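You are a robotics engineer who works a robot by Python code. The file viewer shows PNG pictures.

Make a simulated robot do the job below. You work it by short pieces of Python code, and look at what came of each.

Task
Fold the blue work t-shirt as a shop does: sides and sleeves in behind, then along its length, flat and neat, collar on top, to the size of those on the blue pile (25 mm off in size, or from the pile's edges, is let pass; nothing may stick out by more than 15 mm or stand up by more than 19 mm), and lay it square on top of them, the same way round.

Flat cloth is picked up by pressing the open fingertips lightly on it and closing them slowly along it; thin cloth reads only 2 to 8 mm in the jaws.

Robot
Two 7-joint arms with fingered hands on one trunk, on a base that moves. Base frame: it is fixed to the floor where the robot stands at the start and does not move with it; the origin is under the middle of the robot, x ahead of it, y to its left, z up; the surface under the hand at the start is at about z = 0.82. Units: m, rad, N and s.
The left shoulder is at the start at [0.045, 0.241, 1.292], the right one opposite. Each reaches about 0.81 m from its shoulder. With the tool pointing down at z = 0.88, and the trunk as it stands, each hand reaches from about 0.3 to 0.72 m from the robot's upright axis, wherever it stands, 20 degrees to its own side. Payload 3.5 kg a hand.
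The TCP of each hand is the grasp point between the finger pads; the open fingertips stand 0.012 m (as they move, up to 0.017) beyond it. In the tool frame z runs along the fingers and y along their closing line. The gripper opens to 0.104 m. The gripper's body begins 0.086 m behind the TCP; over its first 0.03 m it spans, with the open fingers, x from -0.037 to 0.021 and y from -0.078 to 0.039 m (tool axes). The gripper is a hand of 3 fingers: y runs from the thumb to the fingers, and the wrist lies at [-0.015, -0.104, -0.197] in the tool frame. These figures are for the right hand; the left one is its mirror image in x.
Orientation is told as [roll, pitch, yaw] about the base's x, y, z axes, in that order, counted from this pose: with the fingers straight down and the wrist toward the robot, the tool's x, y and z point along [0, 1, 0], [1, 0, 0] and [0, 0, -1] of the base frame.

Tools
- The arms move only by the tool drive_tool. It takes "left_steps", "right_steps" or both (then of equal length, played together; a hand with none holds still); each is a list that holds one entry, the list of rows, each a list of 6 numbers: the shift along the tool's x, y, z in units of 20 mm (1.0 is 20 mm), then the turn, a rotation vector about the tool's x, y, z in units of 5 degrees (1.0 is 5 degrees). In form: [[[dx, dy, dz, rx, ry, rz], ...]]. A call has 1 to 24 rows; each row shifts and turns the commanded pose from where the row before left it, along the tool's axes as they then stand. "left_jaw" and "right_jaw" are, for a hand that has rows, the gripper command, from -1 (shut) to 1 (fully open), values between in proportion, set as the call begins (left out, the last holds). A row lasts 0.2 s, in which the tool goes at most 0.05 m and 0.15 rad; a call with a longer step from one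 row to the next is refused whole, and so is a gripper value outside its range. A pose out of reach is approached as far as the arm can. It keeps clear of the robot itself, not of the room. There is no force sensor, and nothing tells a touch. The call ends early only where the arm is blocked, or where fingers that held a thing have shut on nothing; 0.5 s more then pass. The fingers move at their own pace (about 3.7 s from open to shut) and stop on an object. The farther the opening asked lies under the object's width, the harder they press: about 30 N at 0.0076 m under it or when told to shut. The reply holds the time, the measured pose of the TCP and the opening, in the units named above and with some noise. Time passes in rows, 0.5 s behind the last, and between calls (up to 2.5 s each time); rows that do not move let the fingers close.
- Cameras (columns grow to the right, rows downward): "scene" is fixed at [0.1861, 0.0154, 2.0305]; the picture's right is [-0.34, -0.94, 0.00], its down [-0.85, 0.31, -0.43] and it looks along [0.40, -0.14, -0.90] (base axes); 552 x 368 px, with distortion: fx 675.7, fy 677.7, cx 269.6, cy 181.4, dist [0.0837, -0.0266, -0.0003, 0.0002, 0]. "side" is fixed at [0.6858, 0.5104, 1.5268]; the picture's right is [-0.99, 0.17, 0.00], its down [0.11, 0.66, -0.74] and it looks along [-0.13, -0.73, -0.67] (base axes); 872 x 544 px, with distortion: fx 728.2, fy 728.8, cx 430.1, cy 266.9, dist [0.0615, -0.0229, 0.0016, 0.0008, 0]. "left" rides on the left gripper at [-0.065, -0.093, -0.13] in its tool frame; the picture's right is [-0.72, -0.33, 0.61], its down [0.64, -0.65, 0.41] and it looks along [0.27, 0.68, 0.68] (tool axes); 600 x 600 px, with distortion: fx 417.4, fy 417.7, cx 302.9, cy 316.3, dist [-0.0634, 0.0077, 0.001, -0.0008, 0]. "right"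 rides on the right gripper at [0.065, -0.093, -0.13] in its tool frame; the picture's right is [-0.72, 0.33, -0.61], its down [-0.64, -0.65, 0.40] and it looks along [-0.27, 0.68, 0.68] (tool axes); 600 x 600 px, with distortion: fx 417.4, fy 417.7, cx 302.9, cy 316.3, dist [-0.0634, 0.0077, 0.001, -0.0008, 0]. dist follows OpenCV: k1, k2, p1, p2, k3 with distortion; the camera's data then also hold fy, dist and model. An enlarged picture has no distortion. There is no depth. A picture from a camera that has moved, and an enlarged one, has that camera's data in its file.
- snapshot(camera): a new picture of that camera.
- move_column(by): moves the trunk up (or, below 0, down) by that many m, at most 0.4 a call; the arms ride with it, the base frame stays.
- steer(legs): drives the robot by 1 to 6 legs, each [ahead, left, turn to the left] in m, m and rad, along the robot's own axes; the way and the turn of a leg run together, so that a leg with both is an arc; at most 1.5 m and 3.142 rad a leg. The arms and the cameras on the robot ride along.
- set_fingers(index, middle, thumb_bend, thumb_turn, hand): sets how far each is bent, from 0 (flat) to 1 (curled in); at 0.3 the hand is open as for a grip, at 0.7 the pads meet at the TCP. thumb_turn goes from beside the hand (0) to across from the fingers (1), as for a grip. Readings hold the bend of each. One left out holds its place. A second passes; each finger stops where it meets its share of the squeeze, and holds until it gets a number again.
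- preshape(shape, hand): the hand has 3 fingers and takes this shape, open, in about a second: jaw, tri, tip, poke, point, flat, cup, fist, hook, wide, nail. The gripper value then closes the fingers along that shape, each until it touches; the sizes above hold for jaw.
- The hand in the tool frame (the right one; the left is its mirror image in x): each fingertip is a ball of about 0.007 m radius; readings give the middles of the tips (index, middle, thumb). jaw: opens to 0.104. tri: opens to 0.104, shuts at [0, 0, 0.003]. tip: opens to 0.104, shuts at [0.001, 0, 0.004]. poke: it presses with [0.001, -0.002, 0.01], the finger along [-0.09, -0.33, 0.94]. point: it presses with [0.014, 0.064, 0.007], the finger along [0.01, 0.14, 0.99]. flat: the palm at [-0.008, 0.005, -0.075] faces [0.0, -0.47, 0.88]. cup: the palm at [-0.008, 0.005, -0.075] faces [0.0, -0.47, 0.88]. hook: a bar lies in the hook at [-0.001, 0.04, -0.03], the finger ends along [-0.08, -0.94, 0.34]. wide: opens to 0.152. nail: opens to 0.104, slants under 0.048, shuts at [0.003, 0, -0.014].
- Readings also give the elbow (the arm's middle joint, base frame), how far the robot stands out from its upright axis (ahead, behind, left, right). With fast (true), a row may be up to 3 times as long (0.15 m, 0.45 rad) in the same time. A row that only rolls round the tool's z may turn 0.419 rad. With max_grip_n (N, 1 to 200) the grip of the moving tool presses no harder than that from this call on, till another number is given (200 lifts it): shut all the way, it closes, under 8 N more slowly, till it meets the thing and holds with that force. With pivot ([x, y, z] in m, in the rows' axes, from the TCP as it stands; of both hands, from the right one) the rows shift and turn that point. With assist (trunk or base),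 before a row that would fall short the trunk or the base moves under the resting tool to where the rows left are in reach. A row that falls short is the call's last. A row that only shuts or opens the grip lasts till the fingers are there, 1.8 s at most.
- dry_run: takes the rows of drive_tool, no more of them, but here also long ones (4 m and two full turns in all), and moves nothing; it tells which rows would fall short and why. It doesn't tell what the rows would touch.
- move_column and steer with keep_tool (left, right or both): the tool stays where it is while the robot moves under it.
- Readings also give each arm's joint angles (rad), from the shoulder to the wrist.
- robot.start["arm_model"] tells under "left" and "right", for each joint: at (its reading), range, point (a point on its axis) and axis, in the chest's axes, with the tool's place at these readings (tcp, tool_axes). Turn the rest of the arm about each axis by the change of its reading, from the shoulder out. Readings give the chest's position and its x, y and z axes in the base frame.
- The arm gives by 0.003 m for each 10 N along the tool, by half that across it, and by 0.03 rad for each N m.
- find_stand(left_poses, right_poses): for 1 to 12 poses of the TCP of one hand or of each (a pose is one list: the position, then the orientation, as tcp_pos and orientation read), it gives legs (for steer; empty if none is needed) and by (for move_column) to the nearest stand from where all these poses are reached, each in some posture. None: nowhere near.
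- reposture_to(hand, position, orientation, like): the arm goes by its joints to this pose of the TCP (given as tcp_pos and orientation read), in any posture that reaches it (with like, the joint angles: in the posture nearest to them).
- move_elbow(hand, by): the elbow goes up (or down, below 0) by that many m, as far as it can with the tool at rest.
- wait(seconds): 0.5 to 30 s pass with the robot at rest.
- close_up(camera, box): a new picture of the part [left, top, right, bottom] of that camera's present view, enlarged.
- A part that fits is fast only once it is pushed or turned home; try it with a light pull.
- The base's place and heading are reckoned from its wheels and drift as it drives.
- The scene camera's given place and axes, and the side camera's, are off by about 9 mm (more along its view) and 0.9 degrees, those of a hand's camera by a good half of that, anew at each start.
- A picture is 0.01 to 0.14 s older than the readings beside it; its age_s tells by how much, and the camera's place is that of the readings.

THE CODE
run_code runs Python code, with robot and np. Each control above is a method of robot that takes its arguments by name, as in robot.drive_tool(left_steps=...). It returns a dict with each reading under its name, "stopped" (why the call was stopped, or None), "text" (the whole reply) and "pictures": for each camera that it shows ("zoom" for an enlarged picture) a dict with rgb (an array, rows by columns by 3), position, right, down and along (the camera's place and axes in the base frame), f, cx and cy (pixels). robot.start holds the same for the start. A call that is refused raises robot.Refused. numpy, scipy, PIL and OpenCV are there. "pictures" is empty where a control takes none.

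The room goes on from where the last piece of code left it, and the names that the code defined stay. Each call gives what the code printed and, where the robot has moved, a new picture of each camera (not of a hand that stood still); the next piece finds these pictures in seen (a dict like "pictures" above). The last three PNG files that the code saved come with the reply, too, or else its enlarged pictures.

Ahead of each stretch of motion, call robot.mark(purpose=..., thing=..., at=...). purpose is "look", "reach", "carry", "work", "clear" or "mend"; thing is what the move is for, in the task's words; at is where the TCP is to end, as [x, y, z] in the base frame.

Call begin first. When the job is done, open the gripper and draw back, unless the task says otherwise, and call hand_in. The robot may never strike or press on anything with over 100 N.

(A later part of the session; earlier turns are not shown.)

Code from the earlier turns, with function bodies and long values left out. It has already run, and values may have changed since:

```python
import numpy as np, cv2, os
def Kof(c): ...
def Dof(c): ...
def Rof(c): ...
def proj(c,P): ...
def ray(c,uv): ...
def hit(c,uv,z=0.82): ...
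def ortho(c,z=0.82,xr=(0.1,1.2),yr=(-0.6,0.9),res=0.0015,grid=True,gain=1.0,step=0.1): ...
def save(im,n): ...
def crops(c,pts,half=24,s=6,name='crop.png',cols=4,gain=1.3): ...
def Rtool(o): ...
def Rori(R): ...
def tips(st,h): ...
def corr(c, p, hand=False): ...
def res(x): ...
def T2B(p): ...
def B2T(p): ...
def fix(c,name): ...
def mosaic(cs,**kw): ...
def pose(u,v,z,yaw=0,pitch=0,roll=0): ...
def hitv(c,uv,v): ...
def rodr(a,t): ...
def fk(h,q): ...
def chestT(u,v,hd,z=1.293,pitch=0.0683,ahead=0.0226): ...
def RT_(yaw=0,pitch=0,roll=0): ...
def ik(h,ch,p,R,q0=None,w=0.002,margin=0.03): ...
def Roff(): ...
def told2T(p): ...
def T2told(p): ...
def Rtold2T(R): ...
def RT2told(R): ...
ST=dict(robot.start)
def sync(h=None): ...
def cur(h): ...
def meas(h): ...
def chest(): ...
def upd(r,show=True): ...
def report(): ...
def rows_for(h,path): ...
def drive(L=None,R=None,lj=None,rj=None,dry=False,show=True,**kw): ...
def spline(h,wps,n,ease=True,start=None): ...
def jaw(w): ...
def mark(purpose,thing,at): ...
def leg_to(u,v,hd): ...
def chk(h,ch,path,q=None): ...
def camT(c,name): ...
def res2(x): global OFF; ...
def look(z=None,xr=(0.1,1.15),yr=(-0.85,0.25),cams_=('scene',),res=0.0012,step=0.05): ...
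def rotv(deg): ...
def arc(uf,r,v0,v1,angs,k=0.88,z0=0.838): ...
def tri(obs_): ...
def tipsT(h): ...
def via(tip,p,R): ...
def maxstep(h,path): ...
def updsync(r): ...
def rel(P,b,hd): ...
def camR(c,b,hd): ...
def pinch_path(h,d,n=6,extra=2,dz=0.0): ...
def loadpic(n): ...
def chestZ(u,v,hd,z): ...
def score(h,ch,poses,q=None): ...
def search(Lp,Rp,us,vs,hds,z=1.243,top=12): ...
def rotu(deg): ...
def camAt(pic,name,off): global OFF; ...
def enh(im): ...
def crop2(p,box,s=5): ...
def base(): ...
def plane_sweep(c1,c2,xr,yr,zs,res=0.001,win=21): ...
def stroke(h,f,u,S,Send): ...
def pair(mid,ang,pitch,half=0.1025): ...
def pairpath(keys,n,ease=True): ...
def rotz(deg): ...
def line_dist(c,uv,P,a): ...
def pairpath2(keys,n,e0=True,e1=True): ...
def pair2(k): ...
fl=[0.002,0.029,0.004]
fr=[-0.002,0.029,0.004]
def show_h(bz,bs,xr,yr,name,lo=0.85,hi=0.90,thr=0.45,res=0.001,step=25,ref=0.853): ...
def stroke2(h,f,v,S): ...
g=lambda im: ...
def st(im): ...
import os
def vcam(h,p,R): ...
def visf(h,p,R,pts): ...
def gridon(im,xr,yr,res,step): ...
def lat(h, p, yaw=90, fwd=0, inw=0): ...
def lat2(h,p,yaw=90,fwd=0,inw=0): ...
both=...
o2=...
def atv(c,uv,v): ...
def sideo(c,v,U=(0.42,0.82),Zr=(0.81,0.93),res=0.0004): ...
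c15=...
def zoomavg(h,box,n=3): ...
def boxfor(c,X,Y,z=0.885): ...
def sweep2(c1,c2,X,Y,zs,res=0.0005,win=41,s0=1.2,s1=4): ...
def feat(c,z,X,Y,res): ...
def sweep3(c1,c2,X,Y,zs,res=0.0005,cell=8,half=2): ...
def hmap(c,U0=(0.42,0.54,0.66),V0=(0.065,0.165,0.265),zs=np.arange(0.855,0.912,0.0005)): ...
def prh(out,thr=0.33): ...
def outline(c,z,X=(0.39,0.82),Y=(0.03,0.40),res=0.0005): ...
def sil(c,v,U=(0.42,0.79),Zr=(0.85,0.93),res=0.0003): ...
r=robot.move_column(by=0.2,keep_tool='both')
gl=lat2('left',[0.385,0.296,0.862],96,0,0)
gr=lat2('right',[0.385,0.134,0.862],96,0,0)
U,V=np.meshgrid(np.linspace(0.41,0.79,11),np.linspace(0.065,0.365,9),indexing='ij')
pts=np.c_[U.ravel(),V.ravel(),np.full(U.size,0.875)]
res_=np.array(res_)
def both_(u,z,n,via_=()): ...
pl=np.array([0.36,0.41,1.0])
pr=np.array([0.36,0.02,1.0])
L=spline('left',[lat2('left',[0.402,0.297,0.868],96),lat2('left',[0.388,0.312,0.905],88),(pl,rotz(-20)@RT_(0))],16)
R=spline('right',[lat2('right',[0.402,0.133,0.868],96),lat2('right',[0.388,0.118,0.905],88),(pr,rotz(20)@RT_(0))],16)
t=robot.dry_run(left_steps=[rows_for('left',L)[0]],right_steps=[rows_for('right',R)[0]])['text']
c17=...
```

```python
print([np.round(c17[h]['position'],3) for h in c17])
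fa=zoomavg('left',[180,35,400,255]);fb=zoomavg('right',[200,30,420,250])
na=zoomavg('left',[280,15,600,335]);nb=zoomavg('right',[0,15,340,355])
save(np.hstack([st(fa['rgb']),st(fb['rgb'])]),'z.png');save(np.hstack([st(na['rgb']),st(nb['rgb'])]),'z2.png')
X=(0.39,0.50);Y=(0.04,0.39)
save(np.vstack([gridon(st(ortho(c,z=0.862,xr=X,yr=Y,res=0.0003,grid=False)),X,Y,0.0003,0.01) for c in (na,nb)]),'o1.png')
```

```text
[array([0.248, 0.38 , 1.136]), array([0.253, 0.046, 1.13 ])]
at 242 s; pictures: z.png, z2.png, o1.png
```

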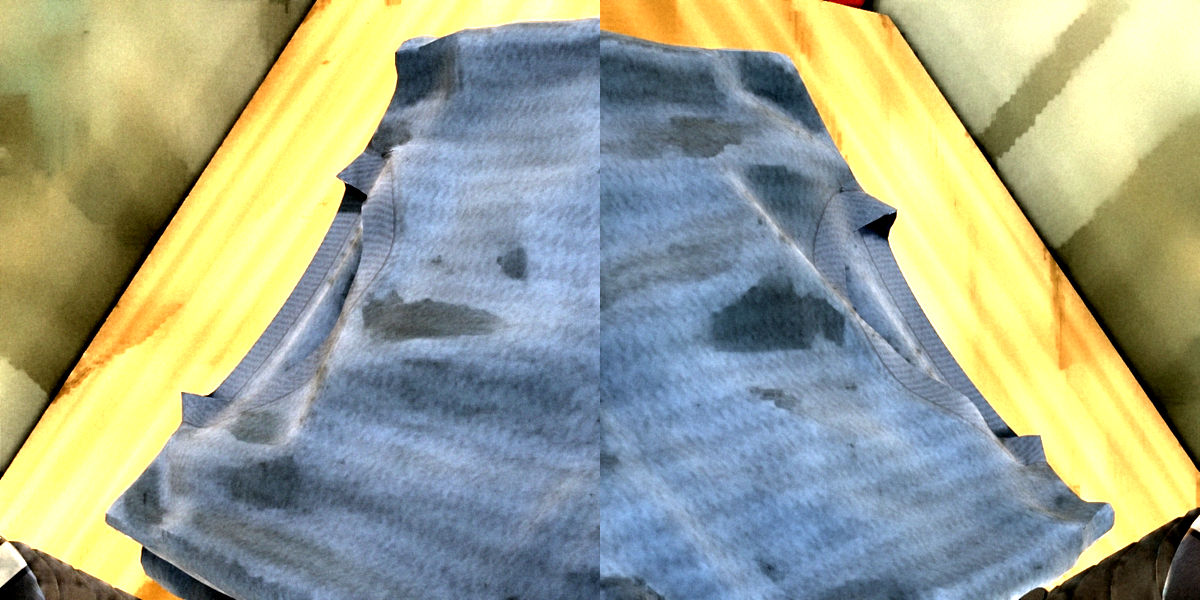

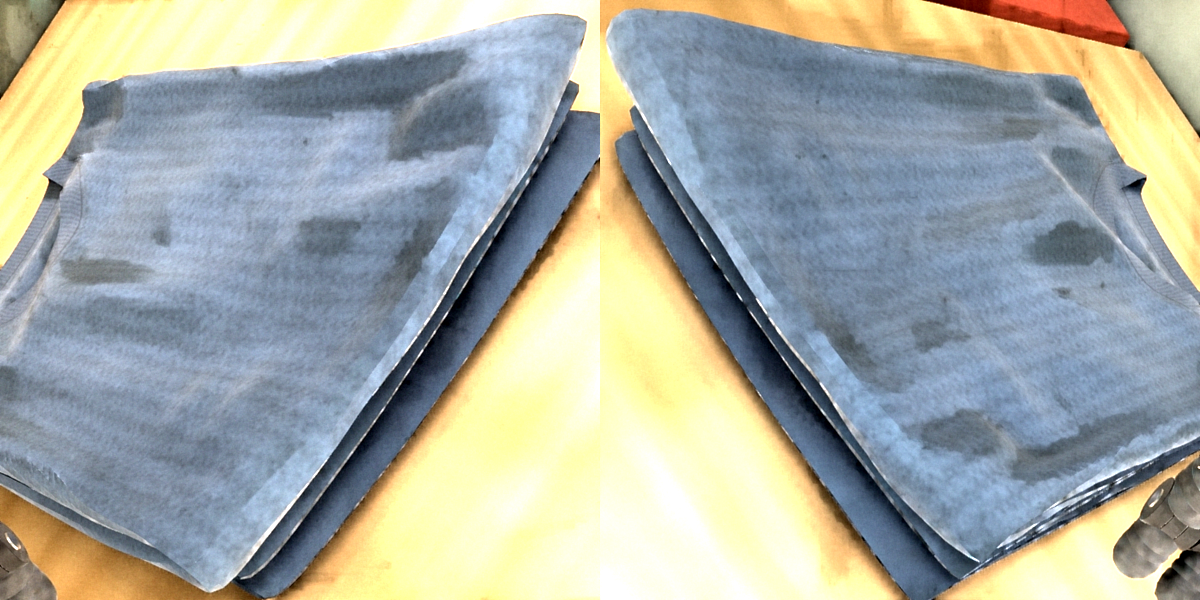

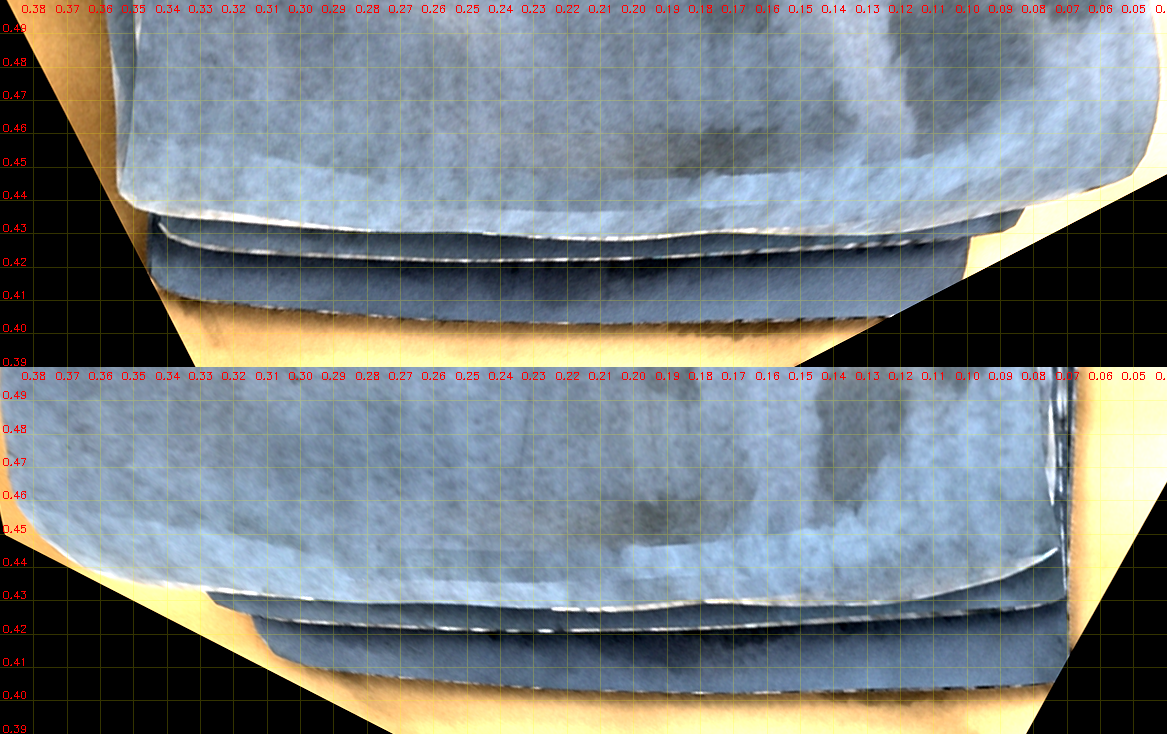

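```python
print('R collar tip',tri([(fa,(337,177)),(fb,(441,436))]))
print('L collar tip',tri([(fa,(181,393)),(fb,(297,210))]))
print('R shoulder',tri([(fa,(396,53)),(fb,(484,502))]),tri([(fa,(404,41)),(fb,(512,505))]))
print('L shoulder',tri([(fa,(106,517)),(fb,(190,57))]))
print('near L',tri([(na,(212,591)),(nb,(6,35))]),'near R',tri([(na,(585,22)),(nb,(381,561))]))
def sil2(c,v,us=np.arange(0.44,0.78,0.02),Zr=(0.86,0.905),res=0.0003):
    zs=np.arange(Zr[1],Zr[0],-res); o=[]
    for u in us:
        uv=proj(c,np.c_[np.full(len(zs),u),np.full(len(zs),v),zs]).astype(np.float32)
        px=cv2.remap(np.ascontiguousarray(c['rgb']).astype(np.float32),uv[:,0][None],uv[:,1][None],cv2.INTER_LINEAR)[0]
        ok=(px[:,2]-px[:,0]>-18)&(px.sum(1)>0); o.append(int(round((zs[np.argmax(ok)]-0.853)*1000)) if ok.any() else None)
    return o
print('left ',sil2(nb,0.349));print('right',sil2(na,0.082))
H17=hmap(c17);prh(H17,0.3)
save(np.zeros((10,10,3),np.uint8),'z.png')
```

```text
R collar tip (array([0.7902, 0.1368, 0.8685]), [[-1.3, -1.2], [-1.4, 1.0]])
L collar tip (array([0.7928, 0.277 , 0.8726]), [[-0.5, -0.4], [-0.5, 0.4]])
R shoulder (array([0.7501, 0.0916, 0.8928]), [[6.8, 6.1], [7.2, -5.4]]) (array([0.7559, 0.0826, 0.8956]), [[-1.3, -1.2], [-1.4, 1.0]])
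L shoulder (array([0.7601, 0.3551, 0.8861]), [[-2.0, -1.4], [-1.8, 1.7]])
near L (array([0.4339, 0.3545, 0.8728]), [[-0.0, -0.0], [-0.0, 0.0]]) near R (array([0.4355, 0.071 , 0.8783]), [[1.0, 0.4], [0.9, -0.6]])
left  [43, 47, 51, 39, 37, 36, 37, 37, 37, 38, 37, 36, 36, 38, 39, 40, 33]
right [40, 41, 38, 36, 35, 35, 35, 36, 37, 39, 39, 41, 42, 42, 41, 42, 40]
     360 350 340 330 320 310 300 290 280 270 260 250 240 230 220 210 200 190 180 170 160 150 140 130 120 110 100  90  80  70
0.77   .   .   .   .   .   .   .   .   .   .   .   4   4   4   4   4   7   7   7   .   .   .   .   .   .   .   .   .   .   .
0.75   .   .   .   .   .   .   .   .   .   .   .   .   .   .   .   .  15  15  15   .   .   .   .   .   .   .  24   .   .   .
0.73   .   .   .  26   .  10   .   .   .   .   .  14  13  13  13   .  23  20   .   .   .   .   4   .   .   6   .   .   .   .
0.71   .   .  13  28  30   .  30   .   .  19  16  15   .   .   .   .   .  22  23  25  26  27  26  25  26  29   .   .   9   .
0.69   .   .   .   .  29  30  30  30   .   .   .   .   .   .   .   .  21  22  22  23  24  24  24  24  24  27  30  33   .   .
0.67   .   .  35   .  28   .  31   .   .  10   .   .   .   .   .   .  21  20  20  21  22  22  22  23  23  25  27  31   .   .
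0.65   .   .   .   .  27  29  31  33  32  32  34  34  33   .   .   .  22  21  21  22  23  23  23  23  24  25  27  31  33   .
0.63   .   .   .   .  27  27  29  30  30  29  31  33  33   .   .  23  22  22  23  24  25  25  24  24  25  26  28  31  30   .
0.61   .   .  36  32  28  27  28  29  28  26  27  29  31  31   .  23  23  23  25  27  26  26  25  26  26  27  29  32  21  21
0.59   .   .  36  33  29  27  28  29  27  25  24  26  29  30  28  24  23  23  25  25  26  27  26  26  25  25  28  31   .   .
0.57   .   .   .  33  29  27  27  28  27  24  23  24  27  29  28  25  23  22  22  22  23  25  25  24  23  23  26  30   .   .
0.55   .   .   .  33  29  27  27  28  27  24  22  22  24  27  27  25  23  22  21  21  22  22  22  21  22  22  26   .   .   .
0.53   .   .   .  33  29  27  27  28  27  24  21  20  21  23  24  23  22  21  22  22  22  22  22  23  23  23  17   .   .   .
0.51   .   .   .   .  29  28  29  29   .  40  22  20  20  20  20  20  22  23  24  24  25  25  25  24  23  23  20   .   .   .
0.49   .   .   .   .  30  29  30  30  29  26  23  21  19  18  18  18  20  22  25  27  26  25  24  22   .   .   .   .   .   .
0.47   .   .   .   .   .  32  32  32   .  29  26  22  20  27  17  18  19  22  25  28  28  27  26  29  33  34   .   .   .   .
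0.45   .   .   .   .   .  34  33  32  30  27   .  22   .  29   .   .   .   8  11  27  29  30  29  31  34   .   .   .   .   .
0.43   .   .   .   .   .   .   .   .  24  24  14  22  24  24   .   .   .   .   .   .   .   .   .   .   .   .   .   .   .   .
at 242 s; pictures: z.png
```

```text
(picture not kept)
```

```python
zf=[f[:-4] for f in sorted(os.listdir('pics')) if 'zoom' in f and f.endswith('png')]
def tile(c,X,Y,z,res=0.0004):
    o=ortho(c,z=z,xr=X,yr=Y,res=res,grid=False).astype(np.float32); a=cv2.GaussianBlur(o.mean(2),(0,0),1.5)-cv2.GaussianBlur(o.mean(2),(0,0),8); return a
for X,Y,z in (((0.55,0.62),(0.11,0.20),0.877),((0.63,0.69),(0.12,0.20),0.875),((0.49,0.55),(0.12,0.2),0.876)):
    o=[]
    for A,B in ((c15['left'],c17['left']),(c15['right'],c17['right']),(c17['left'],c17['right'])):
        a=tile(A,X,Y,z);b=tile(B,(X[0]-0.016,X[1]+0.016),(Y[0]-0.016,Y[1]+0.016),z)
        m=cv2.matchTemplate(b,a,cv2.TM_CCOEFF_NORMED);i,j=np.unravel_index(m.argmax(),m.shape);o.append((round(-(i-40)*0.4,1),round(-(j-40)*0.4,1),round(float(m.max()),2)))
    print(X,o)
def pt(c,box,uv):  # zoom pixel -> ray via saved zoom camera
    return c,uv
# earlier zooms (c15) of the collar tips
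cand=[(n,loadpic(n)) for n in zf[-75:]]
old={}
for n,p in cand:
    for h in ('left','right'):
        c=camT(p,h)
        if np.linalg.norm(np.array(c['position'])-c15[h]['position'])<0.003 and abs(p['f']-417.4*600/160)<40: old.setdefault(h,c)
print({h:round(old[h]['f']) for h in old})
if len(old)==2:
    print('R',tri([(old['left'],(118,328)),(fa,(337,177)),(fb,(441,436))]),tri([(old['left'],(118,328)),(fb,(441,436))]))
    print('L',tri([(old['right'],(440,384)),(fa,(181,393)),(fb,(297,210))]),tri([(old['right'],(440,384)),(fa,(181,393))]))
save(np.vstack([sideo(nb,0.349,U=(0.41,0.80),Zr=(0.85,0.92),res=0.0003),sideo(na,0.08,U=(0.41,0.80),Zr=(0.85,0.92),res=0.0003)]),'o1.png')
```

```text
(0.55, 0.62) [(np.float64(4.0), np.float64(0.0), 0.39), (np.float64(3.2), np.float64(-0.8), 0.36), (np.float64(16.0), np.float64(-10.4), 0.22)]
(0.63, 0.69) [(np.float64(4.0), np.float64(-1.6), 0.42), (np.float64(9.6), np.float64(-16.0), 0.21), (np.float64(-2.0), np.float64(2.0), 0.28)]
(0.49, 0.55) [(np.float64(3.6), np.float64(0.8), 0.38), (np.float64(3.2), np.float64(-0.4), 0.44), (np.float64(-1.2), np.float64(0.8), 0.29)]
{}
at 242 s; pictures: o1.png
```

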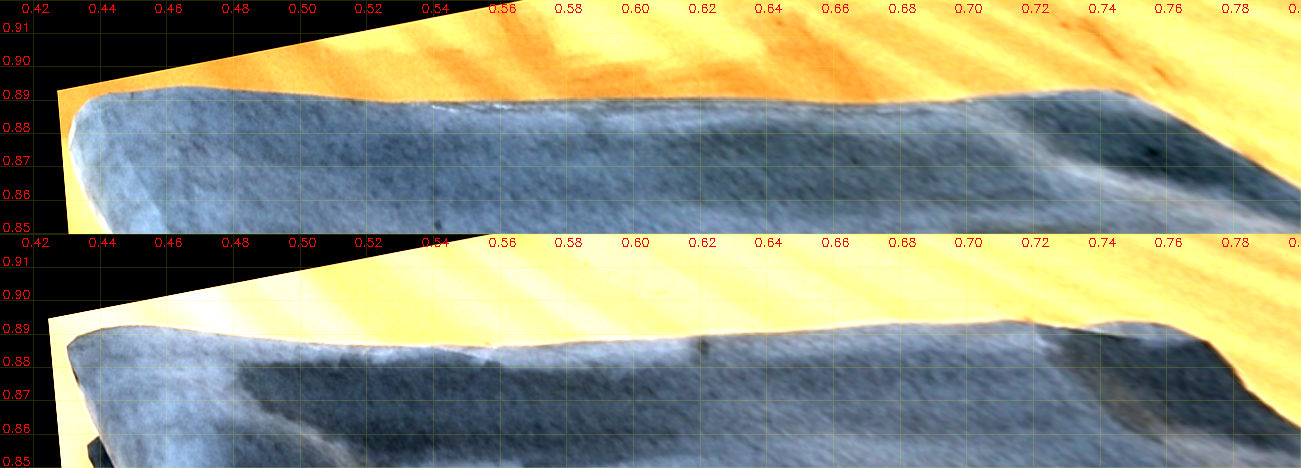

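```python
print(fl,fr)
Rl=rotz(-15)@rotv(22)@RT_(0);Rr=rotz(15)@rotv(22)@RT_(0)
L=spline('left',[via(fl,[0.49,0.325,0.935],Rl),via(fl,[0.505,0.316,0.897],Rl)],10)
R=spline('right',[via(fr,[0.49,0.103,0.935],Rr),via(fr,[0.505,0.111,0.894],Rr)],10)
t=robot.dry_run(left_steps=[rows_for('left',L)[0]],right_steps=[rows_for('right',R)[0]])['text'];print(t,maxstep('left',L))
if t.startswith('every'):
    mark('mend','blue work t-shirt, top half',R[-1][0])
    drive(L,R,lj=jaw(0.044),rj=jaw(0.044),show=False)
    print(np.round(tipsT('left'),4),np.round(tipsT('right'),4))
    c18=both(); print([np.round(c18[h]['position'],3) for h in c18])
    o2(c18,z=0.872,X=(0.38,0.82))
```

```text
[0.002, 0.029, 0.004] [-0.002, 0.029, 0.004]
every row is in reach
left fingertips at the last pose, as now bent (base frame): [[0.357, 0.47, 0.895], [0.355, 0.487, 0.895], [0.288, 0.468, 0.924]]
right fingertips at the last pose, as now bent (base frame): [[0.425, 0.298, 0.892], [0.435, 0.284, 0.892], [0.373, 0.252, 0.921]] (np.float64(0.0247), np.float64(0.069))
[[0.5036 0.3092 0.8973]
 [0.5086 0.3246 0.8984]
 [0.453  0.3287 0.9217]] [[0.5033 0.1196 0.8947]
 [0.5078 0.1023 0.8955]
 [0.4529 0.0996 0.9185]]
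[array([0.427, 0.265, 1.073]), array([0.429, 0.157, 1.064])]
at 245 s; pictures: scene, right, left, side, b.png, o1.png
```

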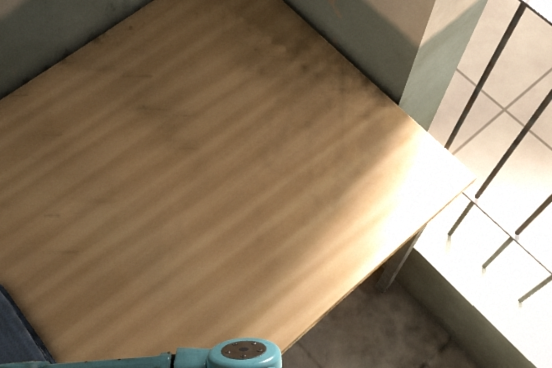

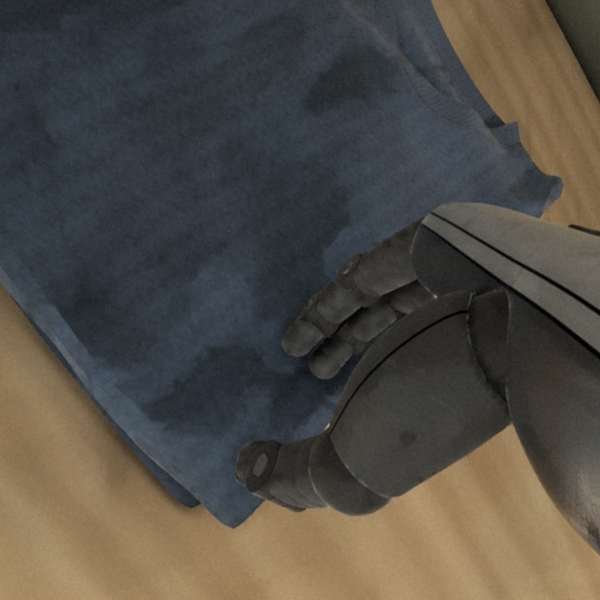

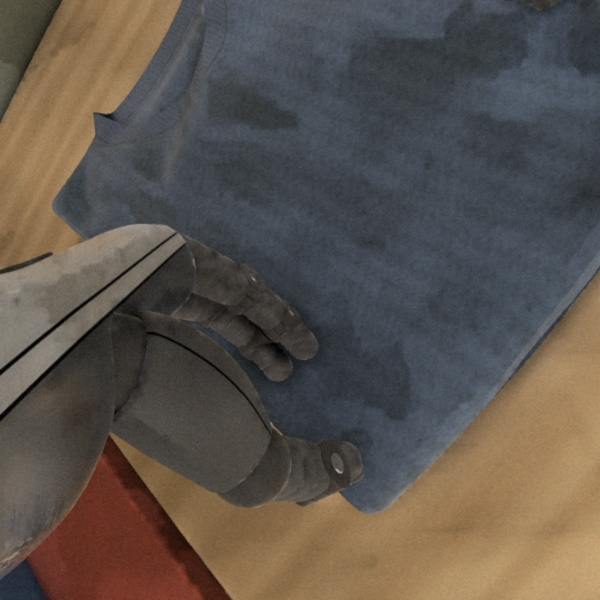

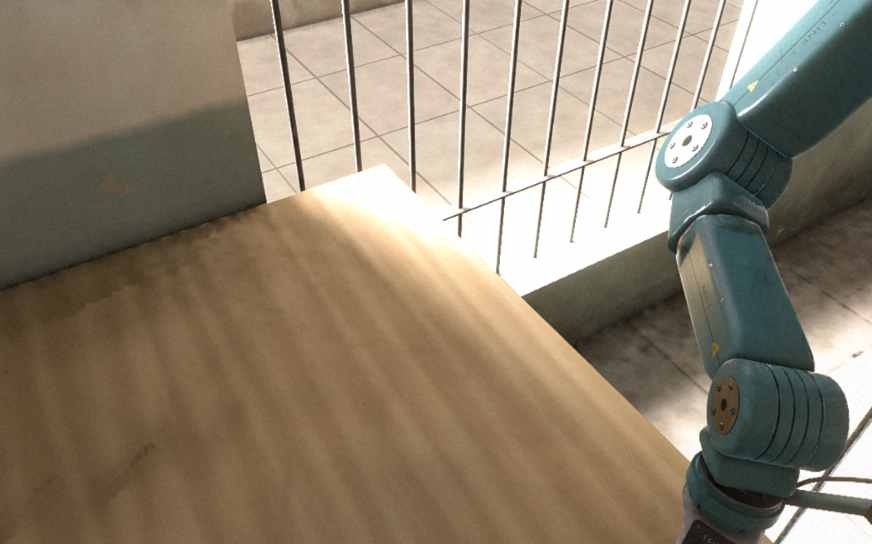

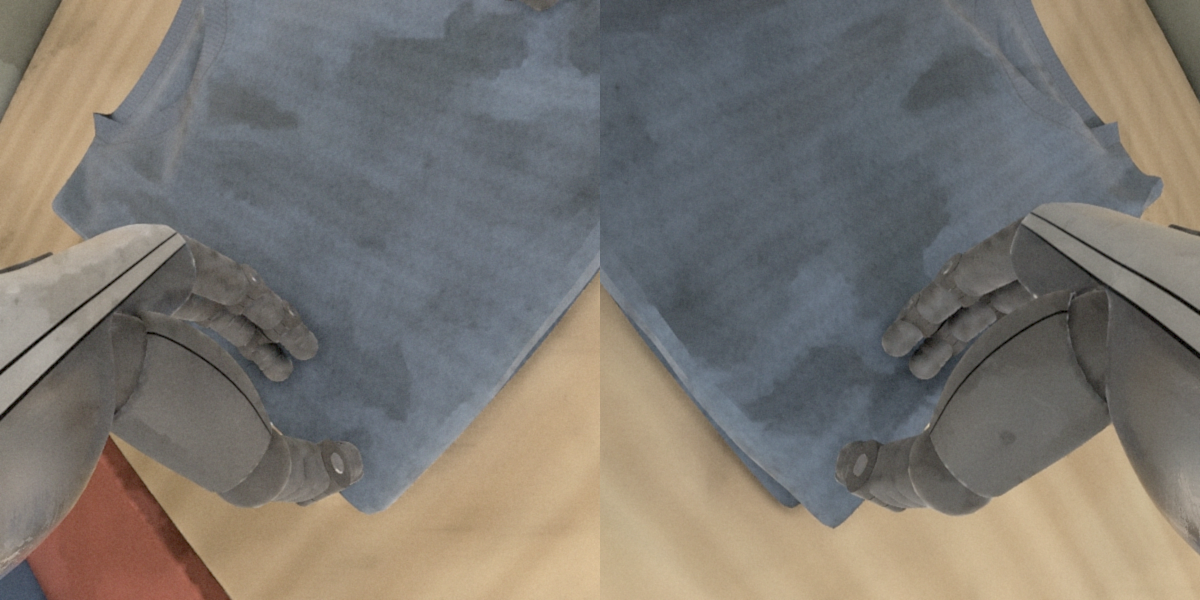

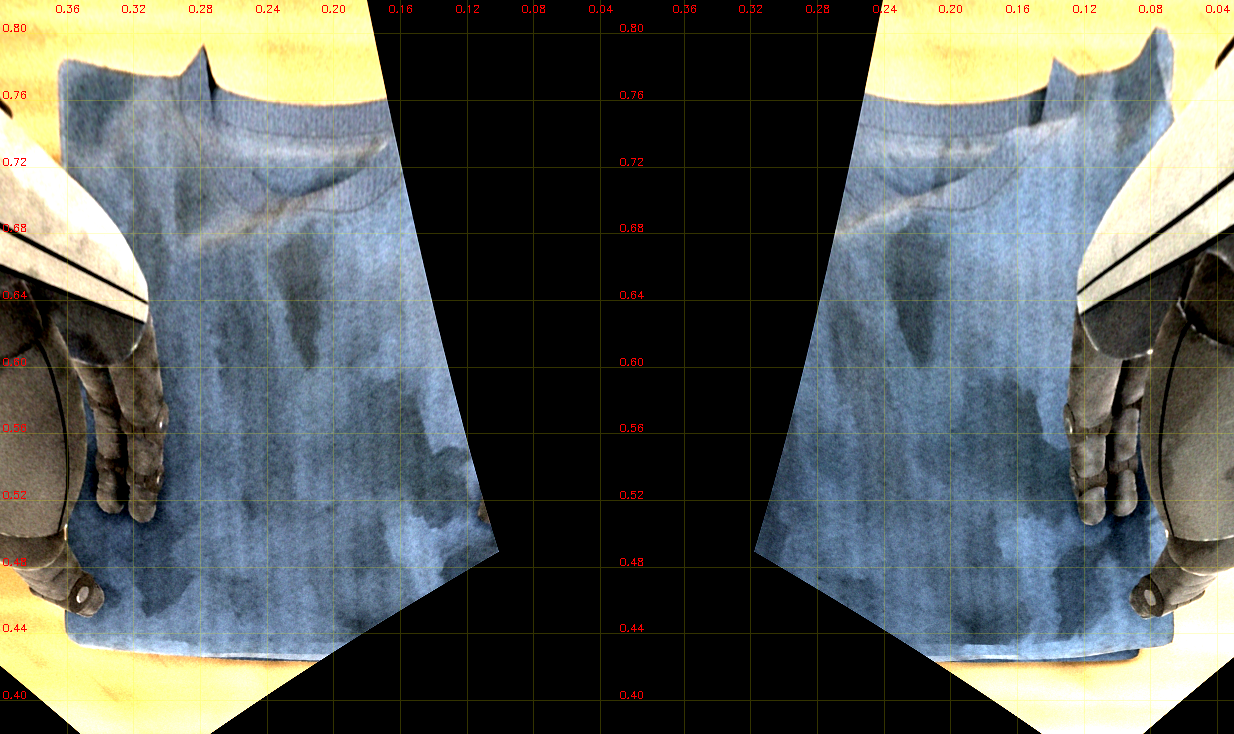

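```python
L=spline('left',[via(fl,[0.506,0.316,0.875],Rl)],4)+[via(fl,[u,0.316,0.875],Rl) for u in np.linspace(0.506,0.486,7)]
R=spline('right',[via(fr,[0.506,0.111,0.8715],Rr)],4)+[via(fr,[u,0.111,0.8715],Rr) for u in np.linspace(0.506,0.486,7)]
drive(L,R,show=False)
print(np.round(tipsT('left'),4),np.round(tipsT('right'),4))
c19=both(); o2(c19,z=0.872,X=(0.38,0.82))
```

```text
[[0.4846 0.3083 0.8757]
 [0.4896 0.3238 0.8768]
 [0.4339 0.3278 0.8999]] [[0.4874 0.1202 0.8735]
 [0.4919 0.1041 0.875 ]
 [0.4363 0.1004 0.897 ]]
at 248 s; pictures: scene, right, left, side, b.png, o1.png
```

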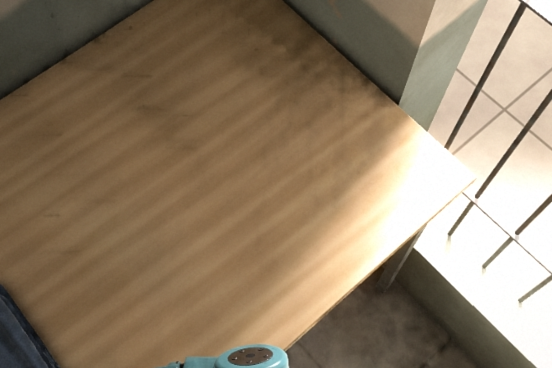

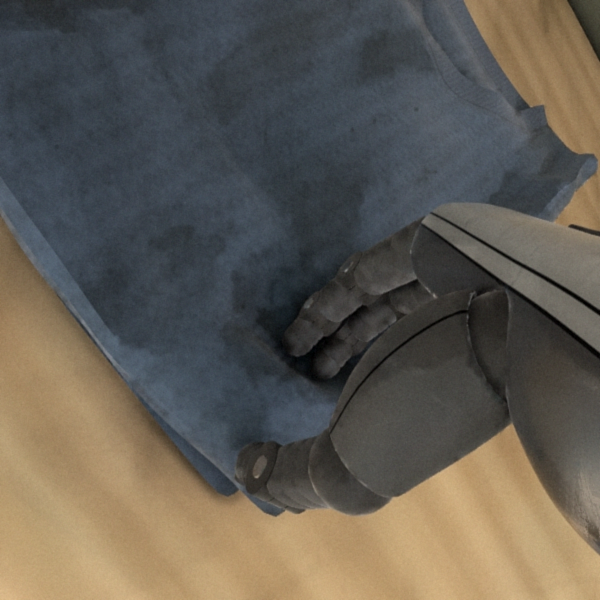

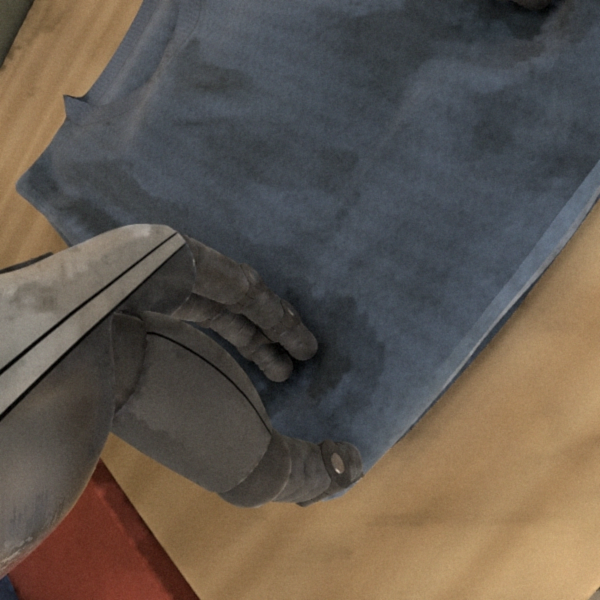

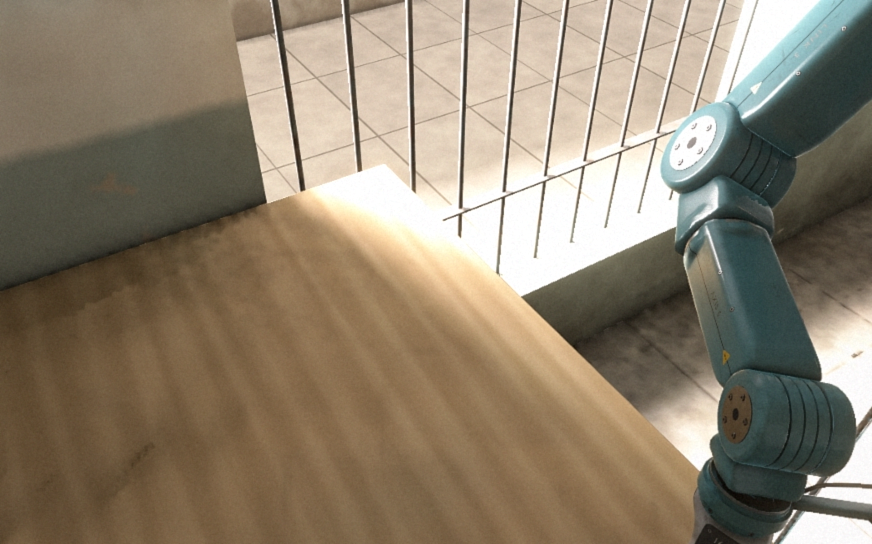

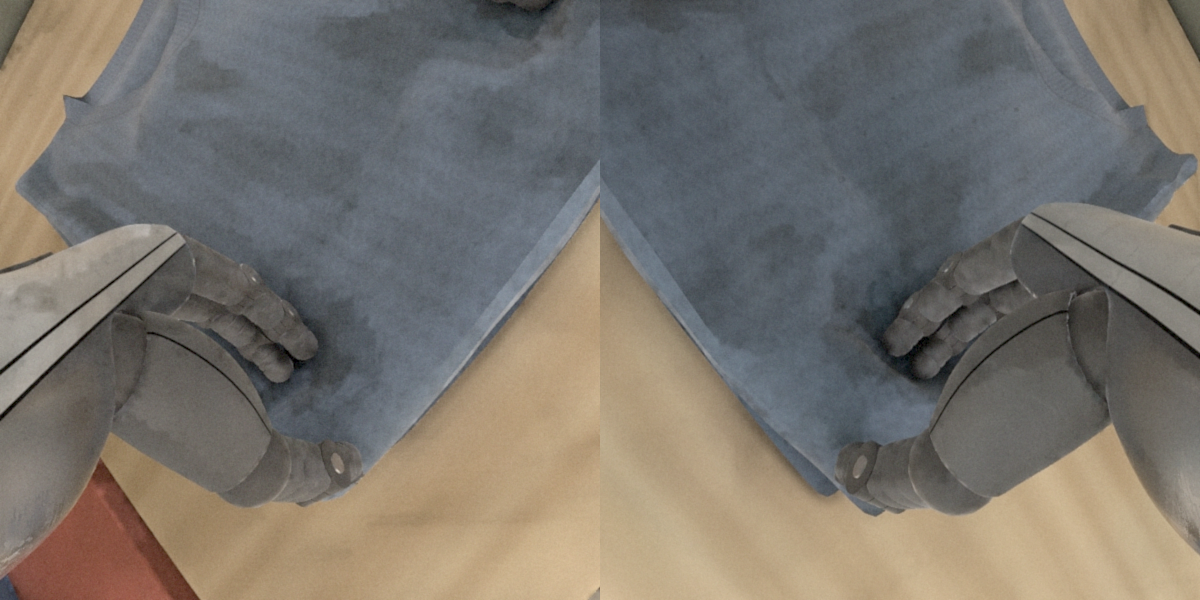

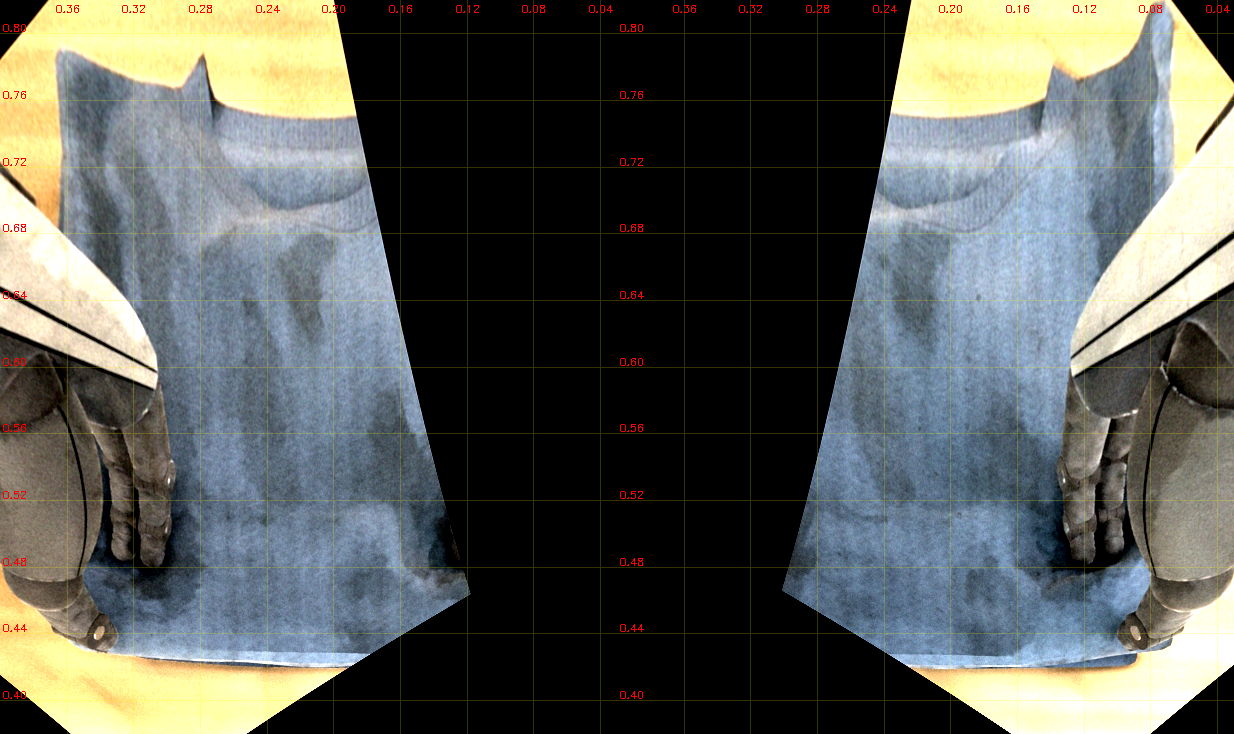

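```python
L=spline('left',[via(fl,[0.487,0.316,0.895],Rl),via(fl,[0.50,0.33,0.935],Rl)],7)
R=spline('right',[via(fr,[0.488,0.111,0.893],Rr),via(fr,[0.50,0.097,0.935],Rr)],7)
mark('clear','blue work t-shirt',R[-1][0])
drive(L,R,show=False)
c20=both(); o2(c20,z=0.872,X=(0.38,0.82))
```

```text
at 250 s; pictures: scene, right, left, side, b.png, o1.png
```

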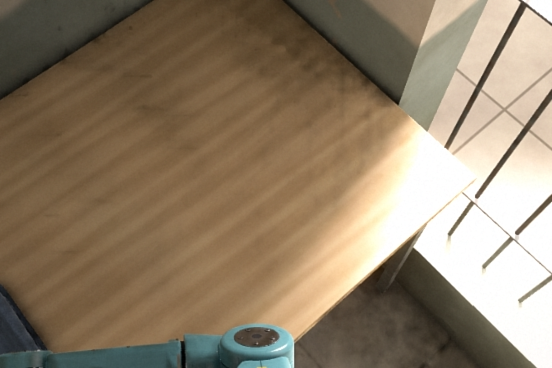

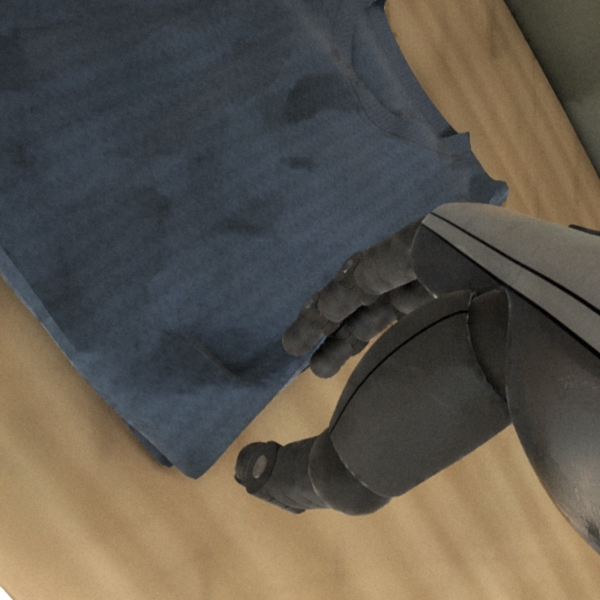

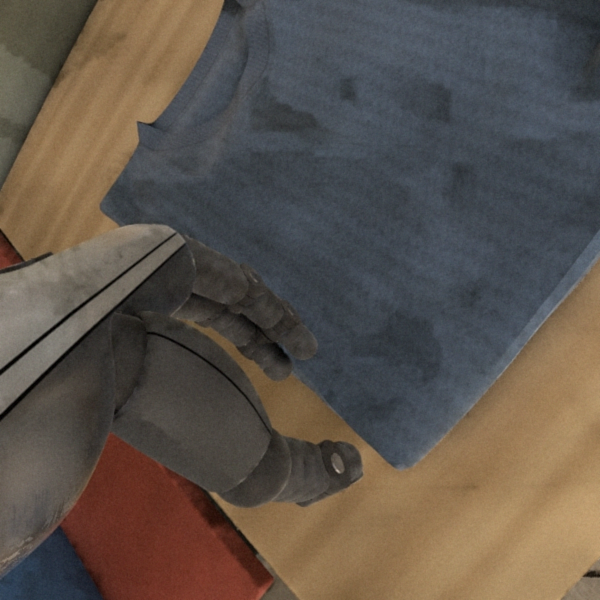

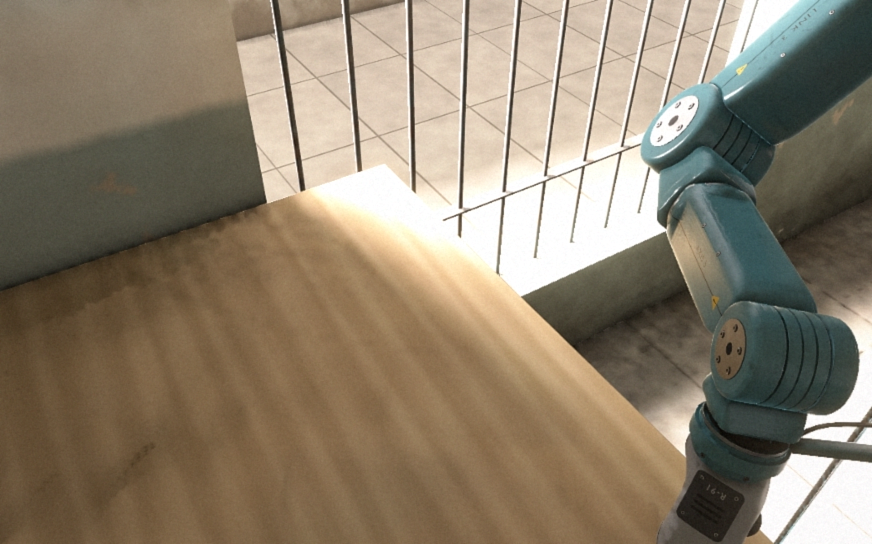

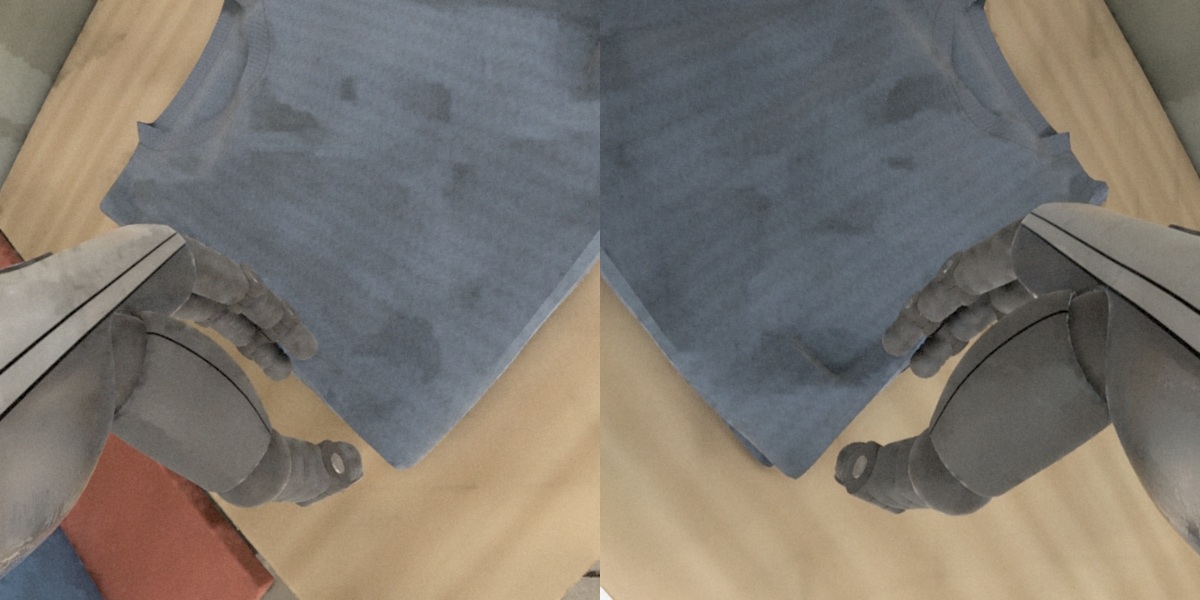

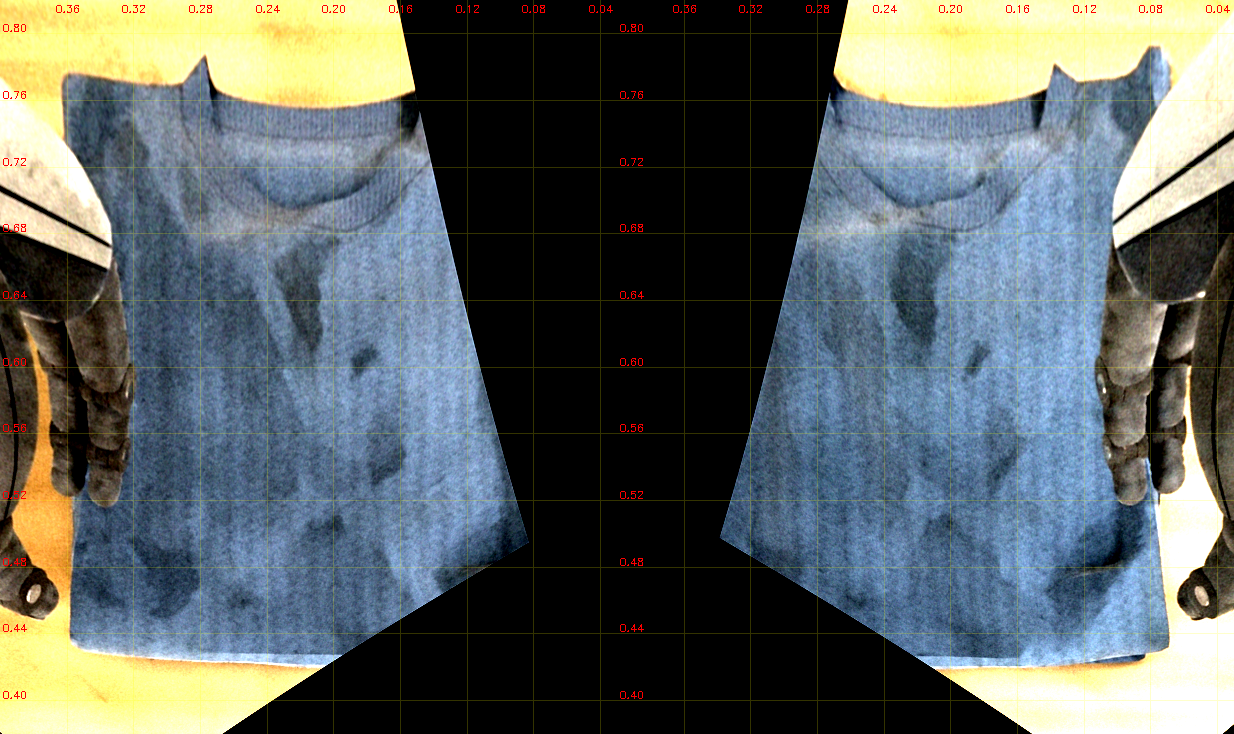

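```python
gl=lat2('left',[0.492,0.357,0.908],90,6,28);gr=lat2('right',[0.492,0.072,0.908],90,6,28)
L=spline('left',[lat2('left',[0.485,0.355,0.935],60,0,8),gl],14);R=spline('right',[lat2('right',[0.485,0.072,0.935],60,0,8),gr],14)
t=robot.dry_run(left_steps=[rows_for('left',L)[0]],right_steps=[rows_for('right',R)[0]])['text'];print(t,maxstep('left',L))
chk('left',chest(),[lat2('left',[0.46,0.345,0.885],90,6,40)],np.array(ST['left_joint angles']))
if t.startswith('every') and maxstep('left',L)[1]<0.149:
    mark('mend','blue work t-shirt, side folds of the top half',gr[0])
    drive(L,R,lj=jaw(0.036),rj=jaw(0.036))
    c21=both(); print([np.round(c21[h]['position'],3) for h in c21])
    save(np.vstack([sideo(c21['left'],0.352,U=(0.38,0.58),res=0.00025),sideo(c21['right'],0.077,U=(0.38,0.58),res=0.00025)]),'o1.png')
```

```text
every row is in reach
left fingertips at the last pose, as now bent (base frame): [[0.325, 0.482, 0.919], [0.341, 0.488, 0.92], [0.314, 0.534, 0.893]]
right fingertips at the last pose, as now bent (base frame): [[0.409, 0.269, 0.919], [0.425, 0.275, 0.92], [0.437, 0.224, 0.893]] (np.float64(0.0056), np.float64(0.154))
left [0.46  0.345 0.885] [  8. -40. -95.] err 0.2 q [ 0.68  0.6  -1.59  0.82 -0.11  1.15  0.57] elbow [0.3  0.59 1.19] wrist [0.47 0.55 0.97]
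at 250 s; pictures: scene, side
```

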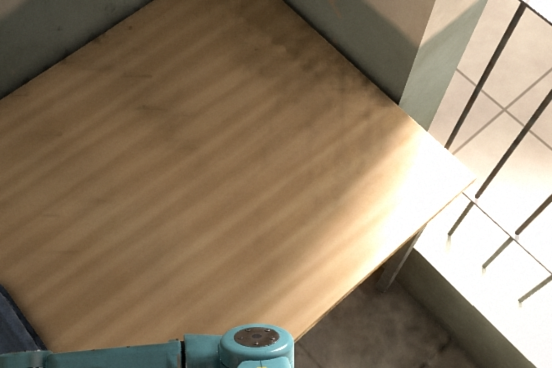

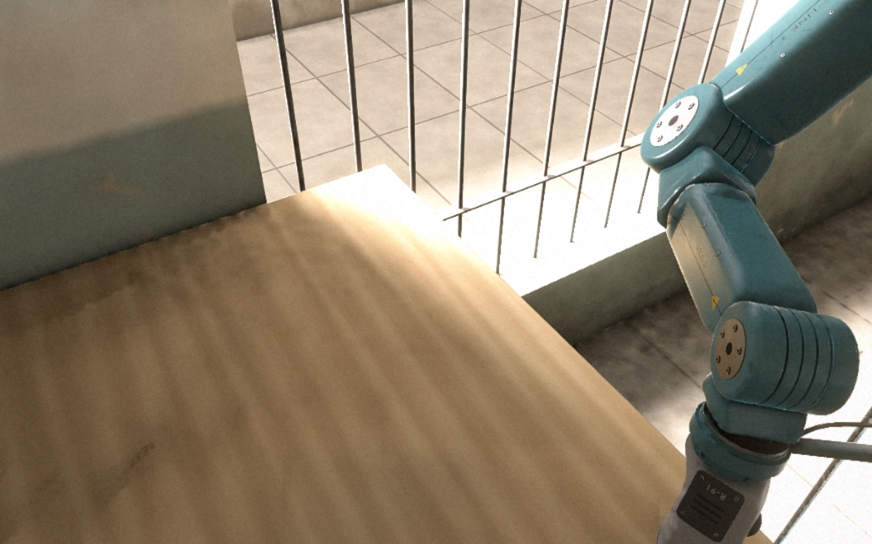

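```python
for cz_ in (1.403,1.29):
    ch=chest() if cz_>1.4 else chestZ(0.109,0.2,0,cz_)
    print(cz_);chk('left',ch,L[::3]+[gl,lat2('left',[0.49,0.345,0.885],90,6,28),lat2('left',[0.46,0.345,0.885],90,6,38)],np.array(ST['left_joint angles']))
```

```text
1.403
left [0.476 0.336 0.949] [ -1.  20. -18.] err 0.0 q [ 0.52  0.57 -1.    1.83  0.55 -1.39  0.68] elbow [0.28 0.58 1.18] wrist [0.45 0.36 1.17]
left [0.479 0.345 0.947] [ -3.  11. -32.] err 0.0 q [ 0.48  0.71 -1.01  1.89  0.6  -1.1   0.45] elbow [0.26 0.62 1.19] wrist [0.44 0.4  1.16]
left [0.483 0.354 0.938] [ -2.  -4. -53.] err 0.0 q [ 0.49  0.86 -1.11  1.82  0.89 -0.61 -0.07] elbow [0.25 0.65 1.22] wrist [0.43 0.46 1.13]
left [0.488 0.356 0.925] [  2. -18. -74.] err 0.1 q [ 0.26  0.72 -0.72  1.54  1.68 -0.76 -1.32] elbow [0.22 0.63 1.18] wrist [0.46 0.51 1.08]
left [0.491 0.357 0.911] [  6. -26. -90.] err 0.0 q [ 0.32  0.57 -0.62  1.19  1.91 -1.1  -1.86] elbow [0.24 0.59 1.16] wrist [0.49 0.54 1.04]
left [0.492 0.357 0.908] [  7. -28. -93.] err 0.0 q [ 0.35  0.55 -0.62  1.11  1.93 -1.16 -1.94] elbow [0.25 0.58 1.16] wrist [0.49 0.54 1.03]
left [0.49  0.345 0.885] [  7. -28. -93.] err 0.0 q [ 0.37  0.48 -0.63  1.01  1.93 -1.16 -2.01] elbow [0.25 0.56 1.15] wrist [0.49 0.53 1.01]
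left [0.46  0.345 0.885] [  8. -38. -95.] err 0.0 q [ 0.31  0.45 -0.55  0.89  2.05 -1.31 -2.2 ] elbow [0.24 0.56 1.14] wrist [0.47 0.55 0.98]
1.29
left [0.476 0.336 0.949] [ -1.  20. -18.] err 0.0 q [ 0.68  0.6  -0.89  2.14  0.71 -1.73  0.78] elbow [0.32 0.59 1.09] wrist [0.45 0.36 1.17]
left [0.479 0.345 0.947] [ -3.  11. -32.] err 0.0 q [ 0.6   0.76 -0.85  2.21  0.74 -1.44  0.53] elbow [0.29 0.63 1.1 ] wrist [0.44 0.4  1.16]
left [0.483 0.354 0.938] [ -2.  -4. -53.] err 0.0 q [ 0.49  0.96 -0.83  2.19  0.94 -0.95  0.04] elbow [0.25 0.67 1.12] wrist [0.43 0.46 1.13]
left [0.488 0.356 0.925] [  2. -18. -74.] err 0.1 q [ 0.32  0.93 -0.63  1.96  1.55 -0.81 -0.9 ] elbow [0.23 0.67 1.11] wrist [0.46 0.51 1.08]
left [0.491 0.357 0.911] [  6. -26. -90.] err 0.0 q [ 0.3   0.79 -0.53  1.71  1.87 -1.06 -1.46] elbow [0.23 0.64 1.08] wrist [0.49 0.54 1.04]
left [0.492 0.357 0.908] [  7. -28. -93.] err 0.0 q [ 0.31  0.77 -0.52  1.65  1.9  -1.11 -1.54] elbow [0.23 0.64 1.07] wrist [0.49 0.54 1.03]
left [0.49  0.345 0.885] [  7. -28. -93.] err 0.0 q [ 0.31  0.72 -0.55  1.6   1.87 -1.09 -1.58] elbow [0.23 0.63 1.06] wrist [0.49 0.53 1.01]
left [0.46  0.345 0.885] [  8. -38. -95.] err 0.0 q [ 0.17  0.69 -0.45  1.56  2.05 -1.16 -1.78] elbow [0.21 0.62 1.05] wrist [0.47 0.55 0.98]
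at 250 s; pictures: none, as the robot has not moved
```

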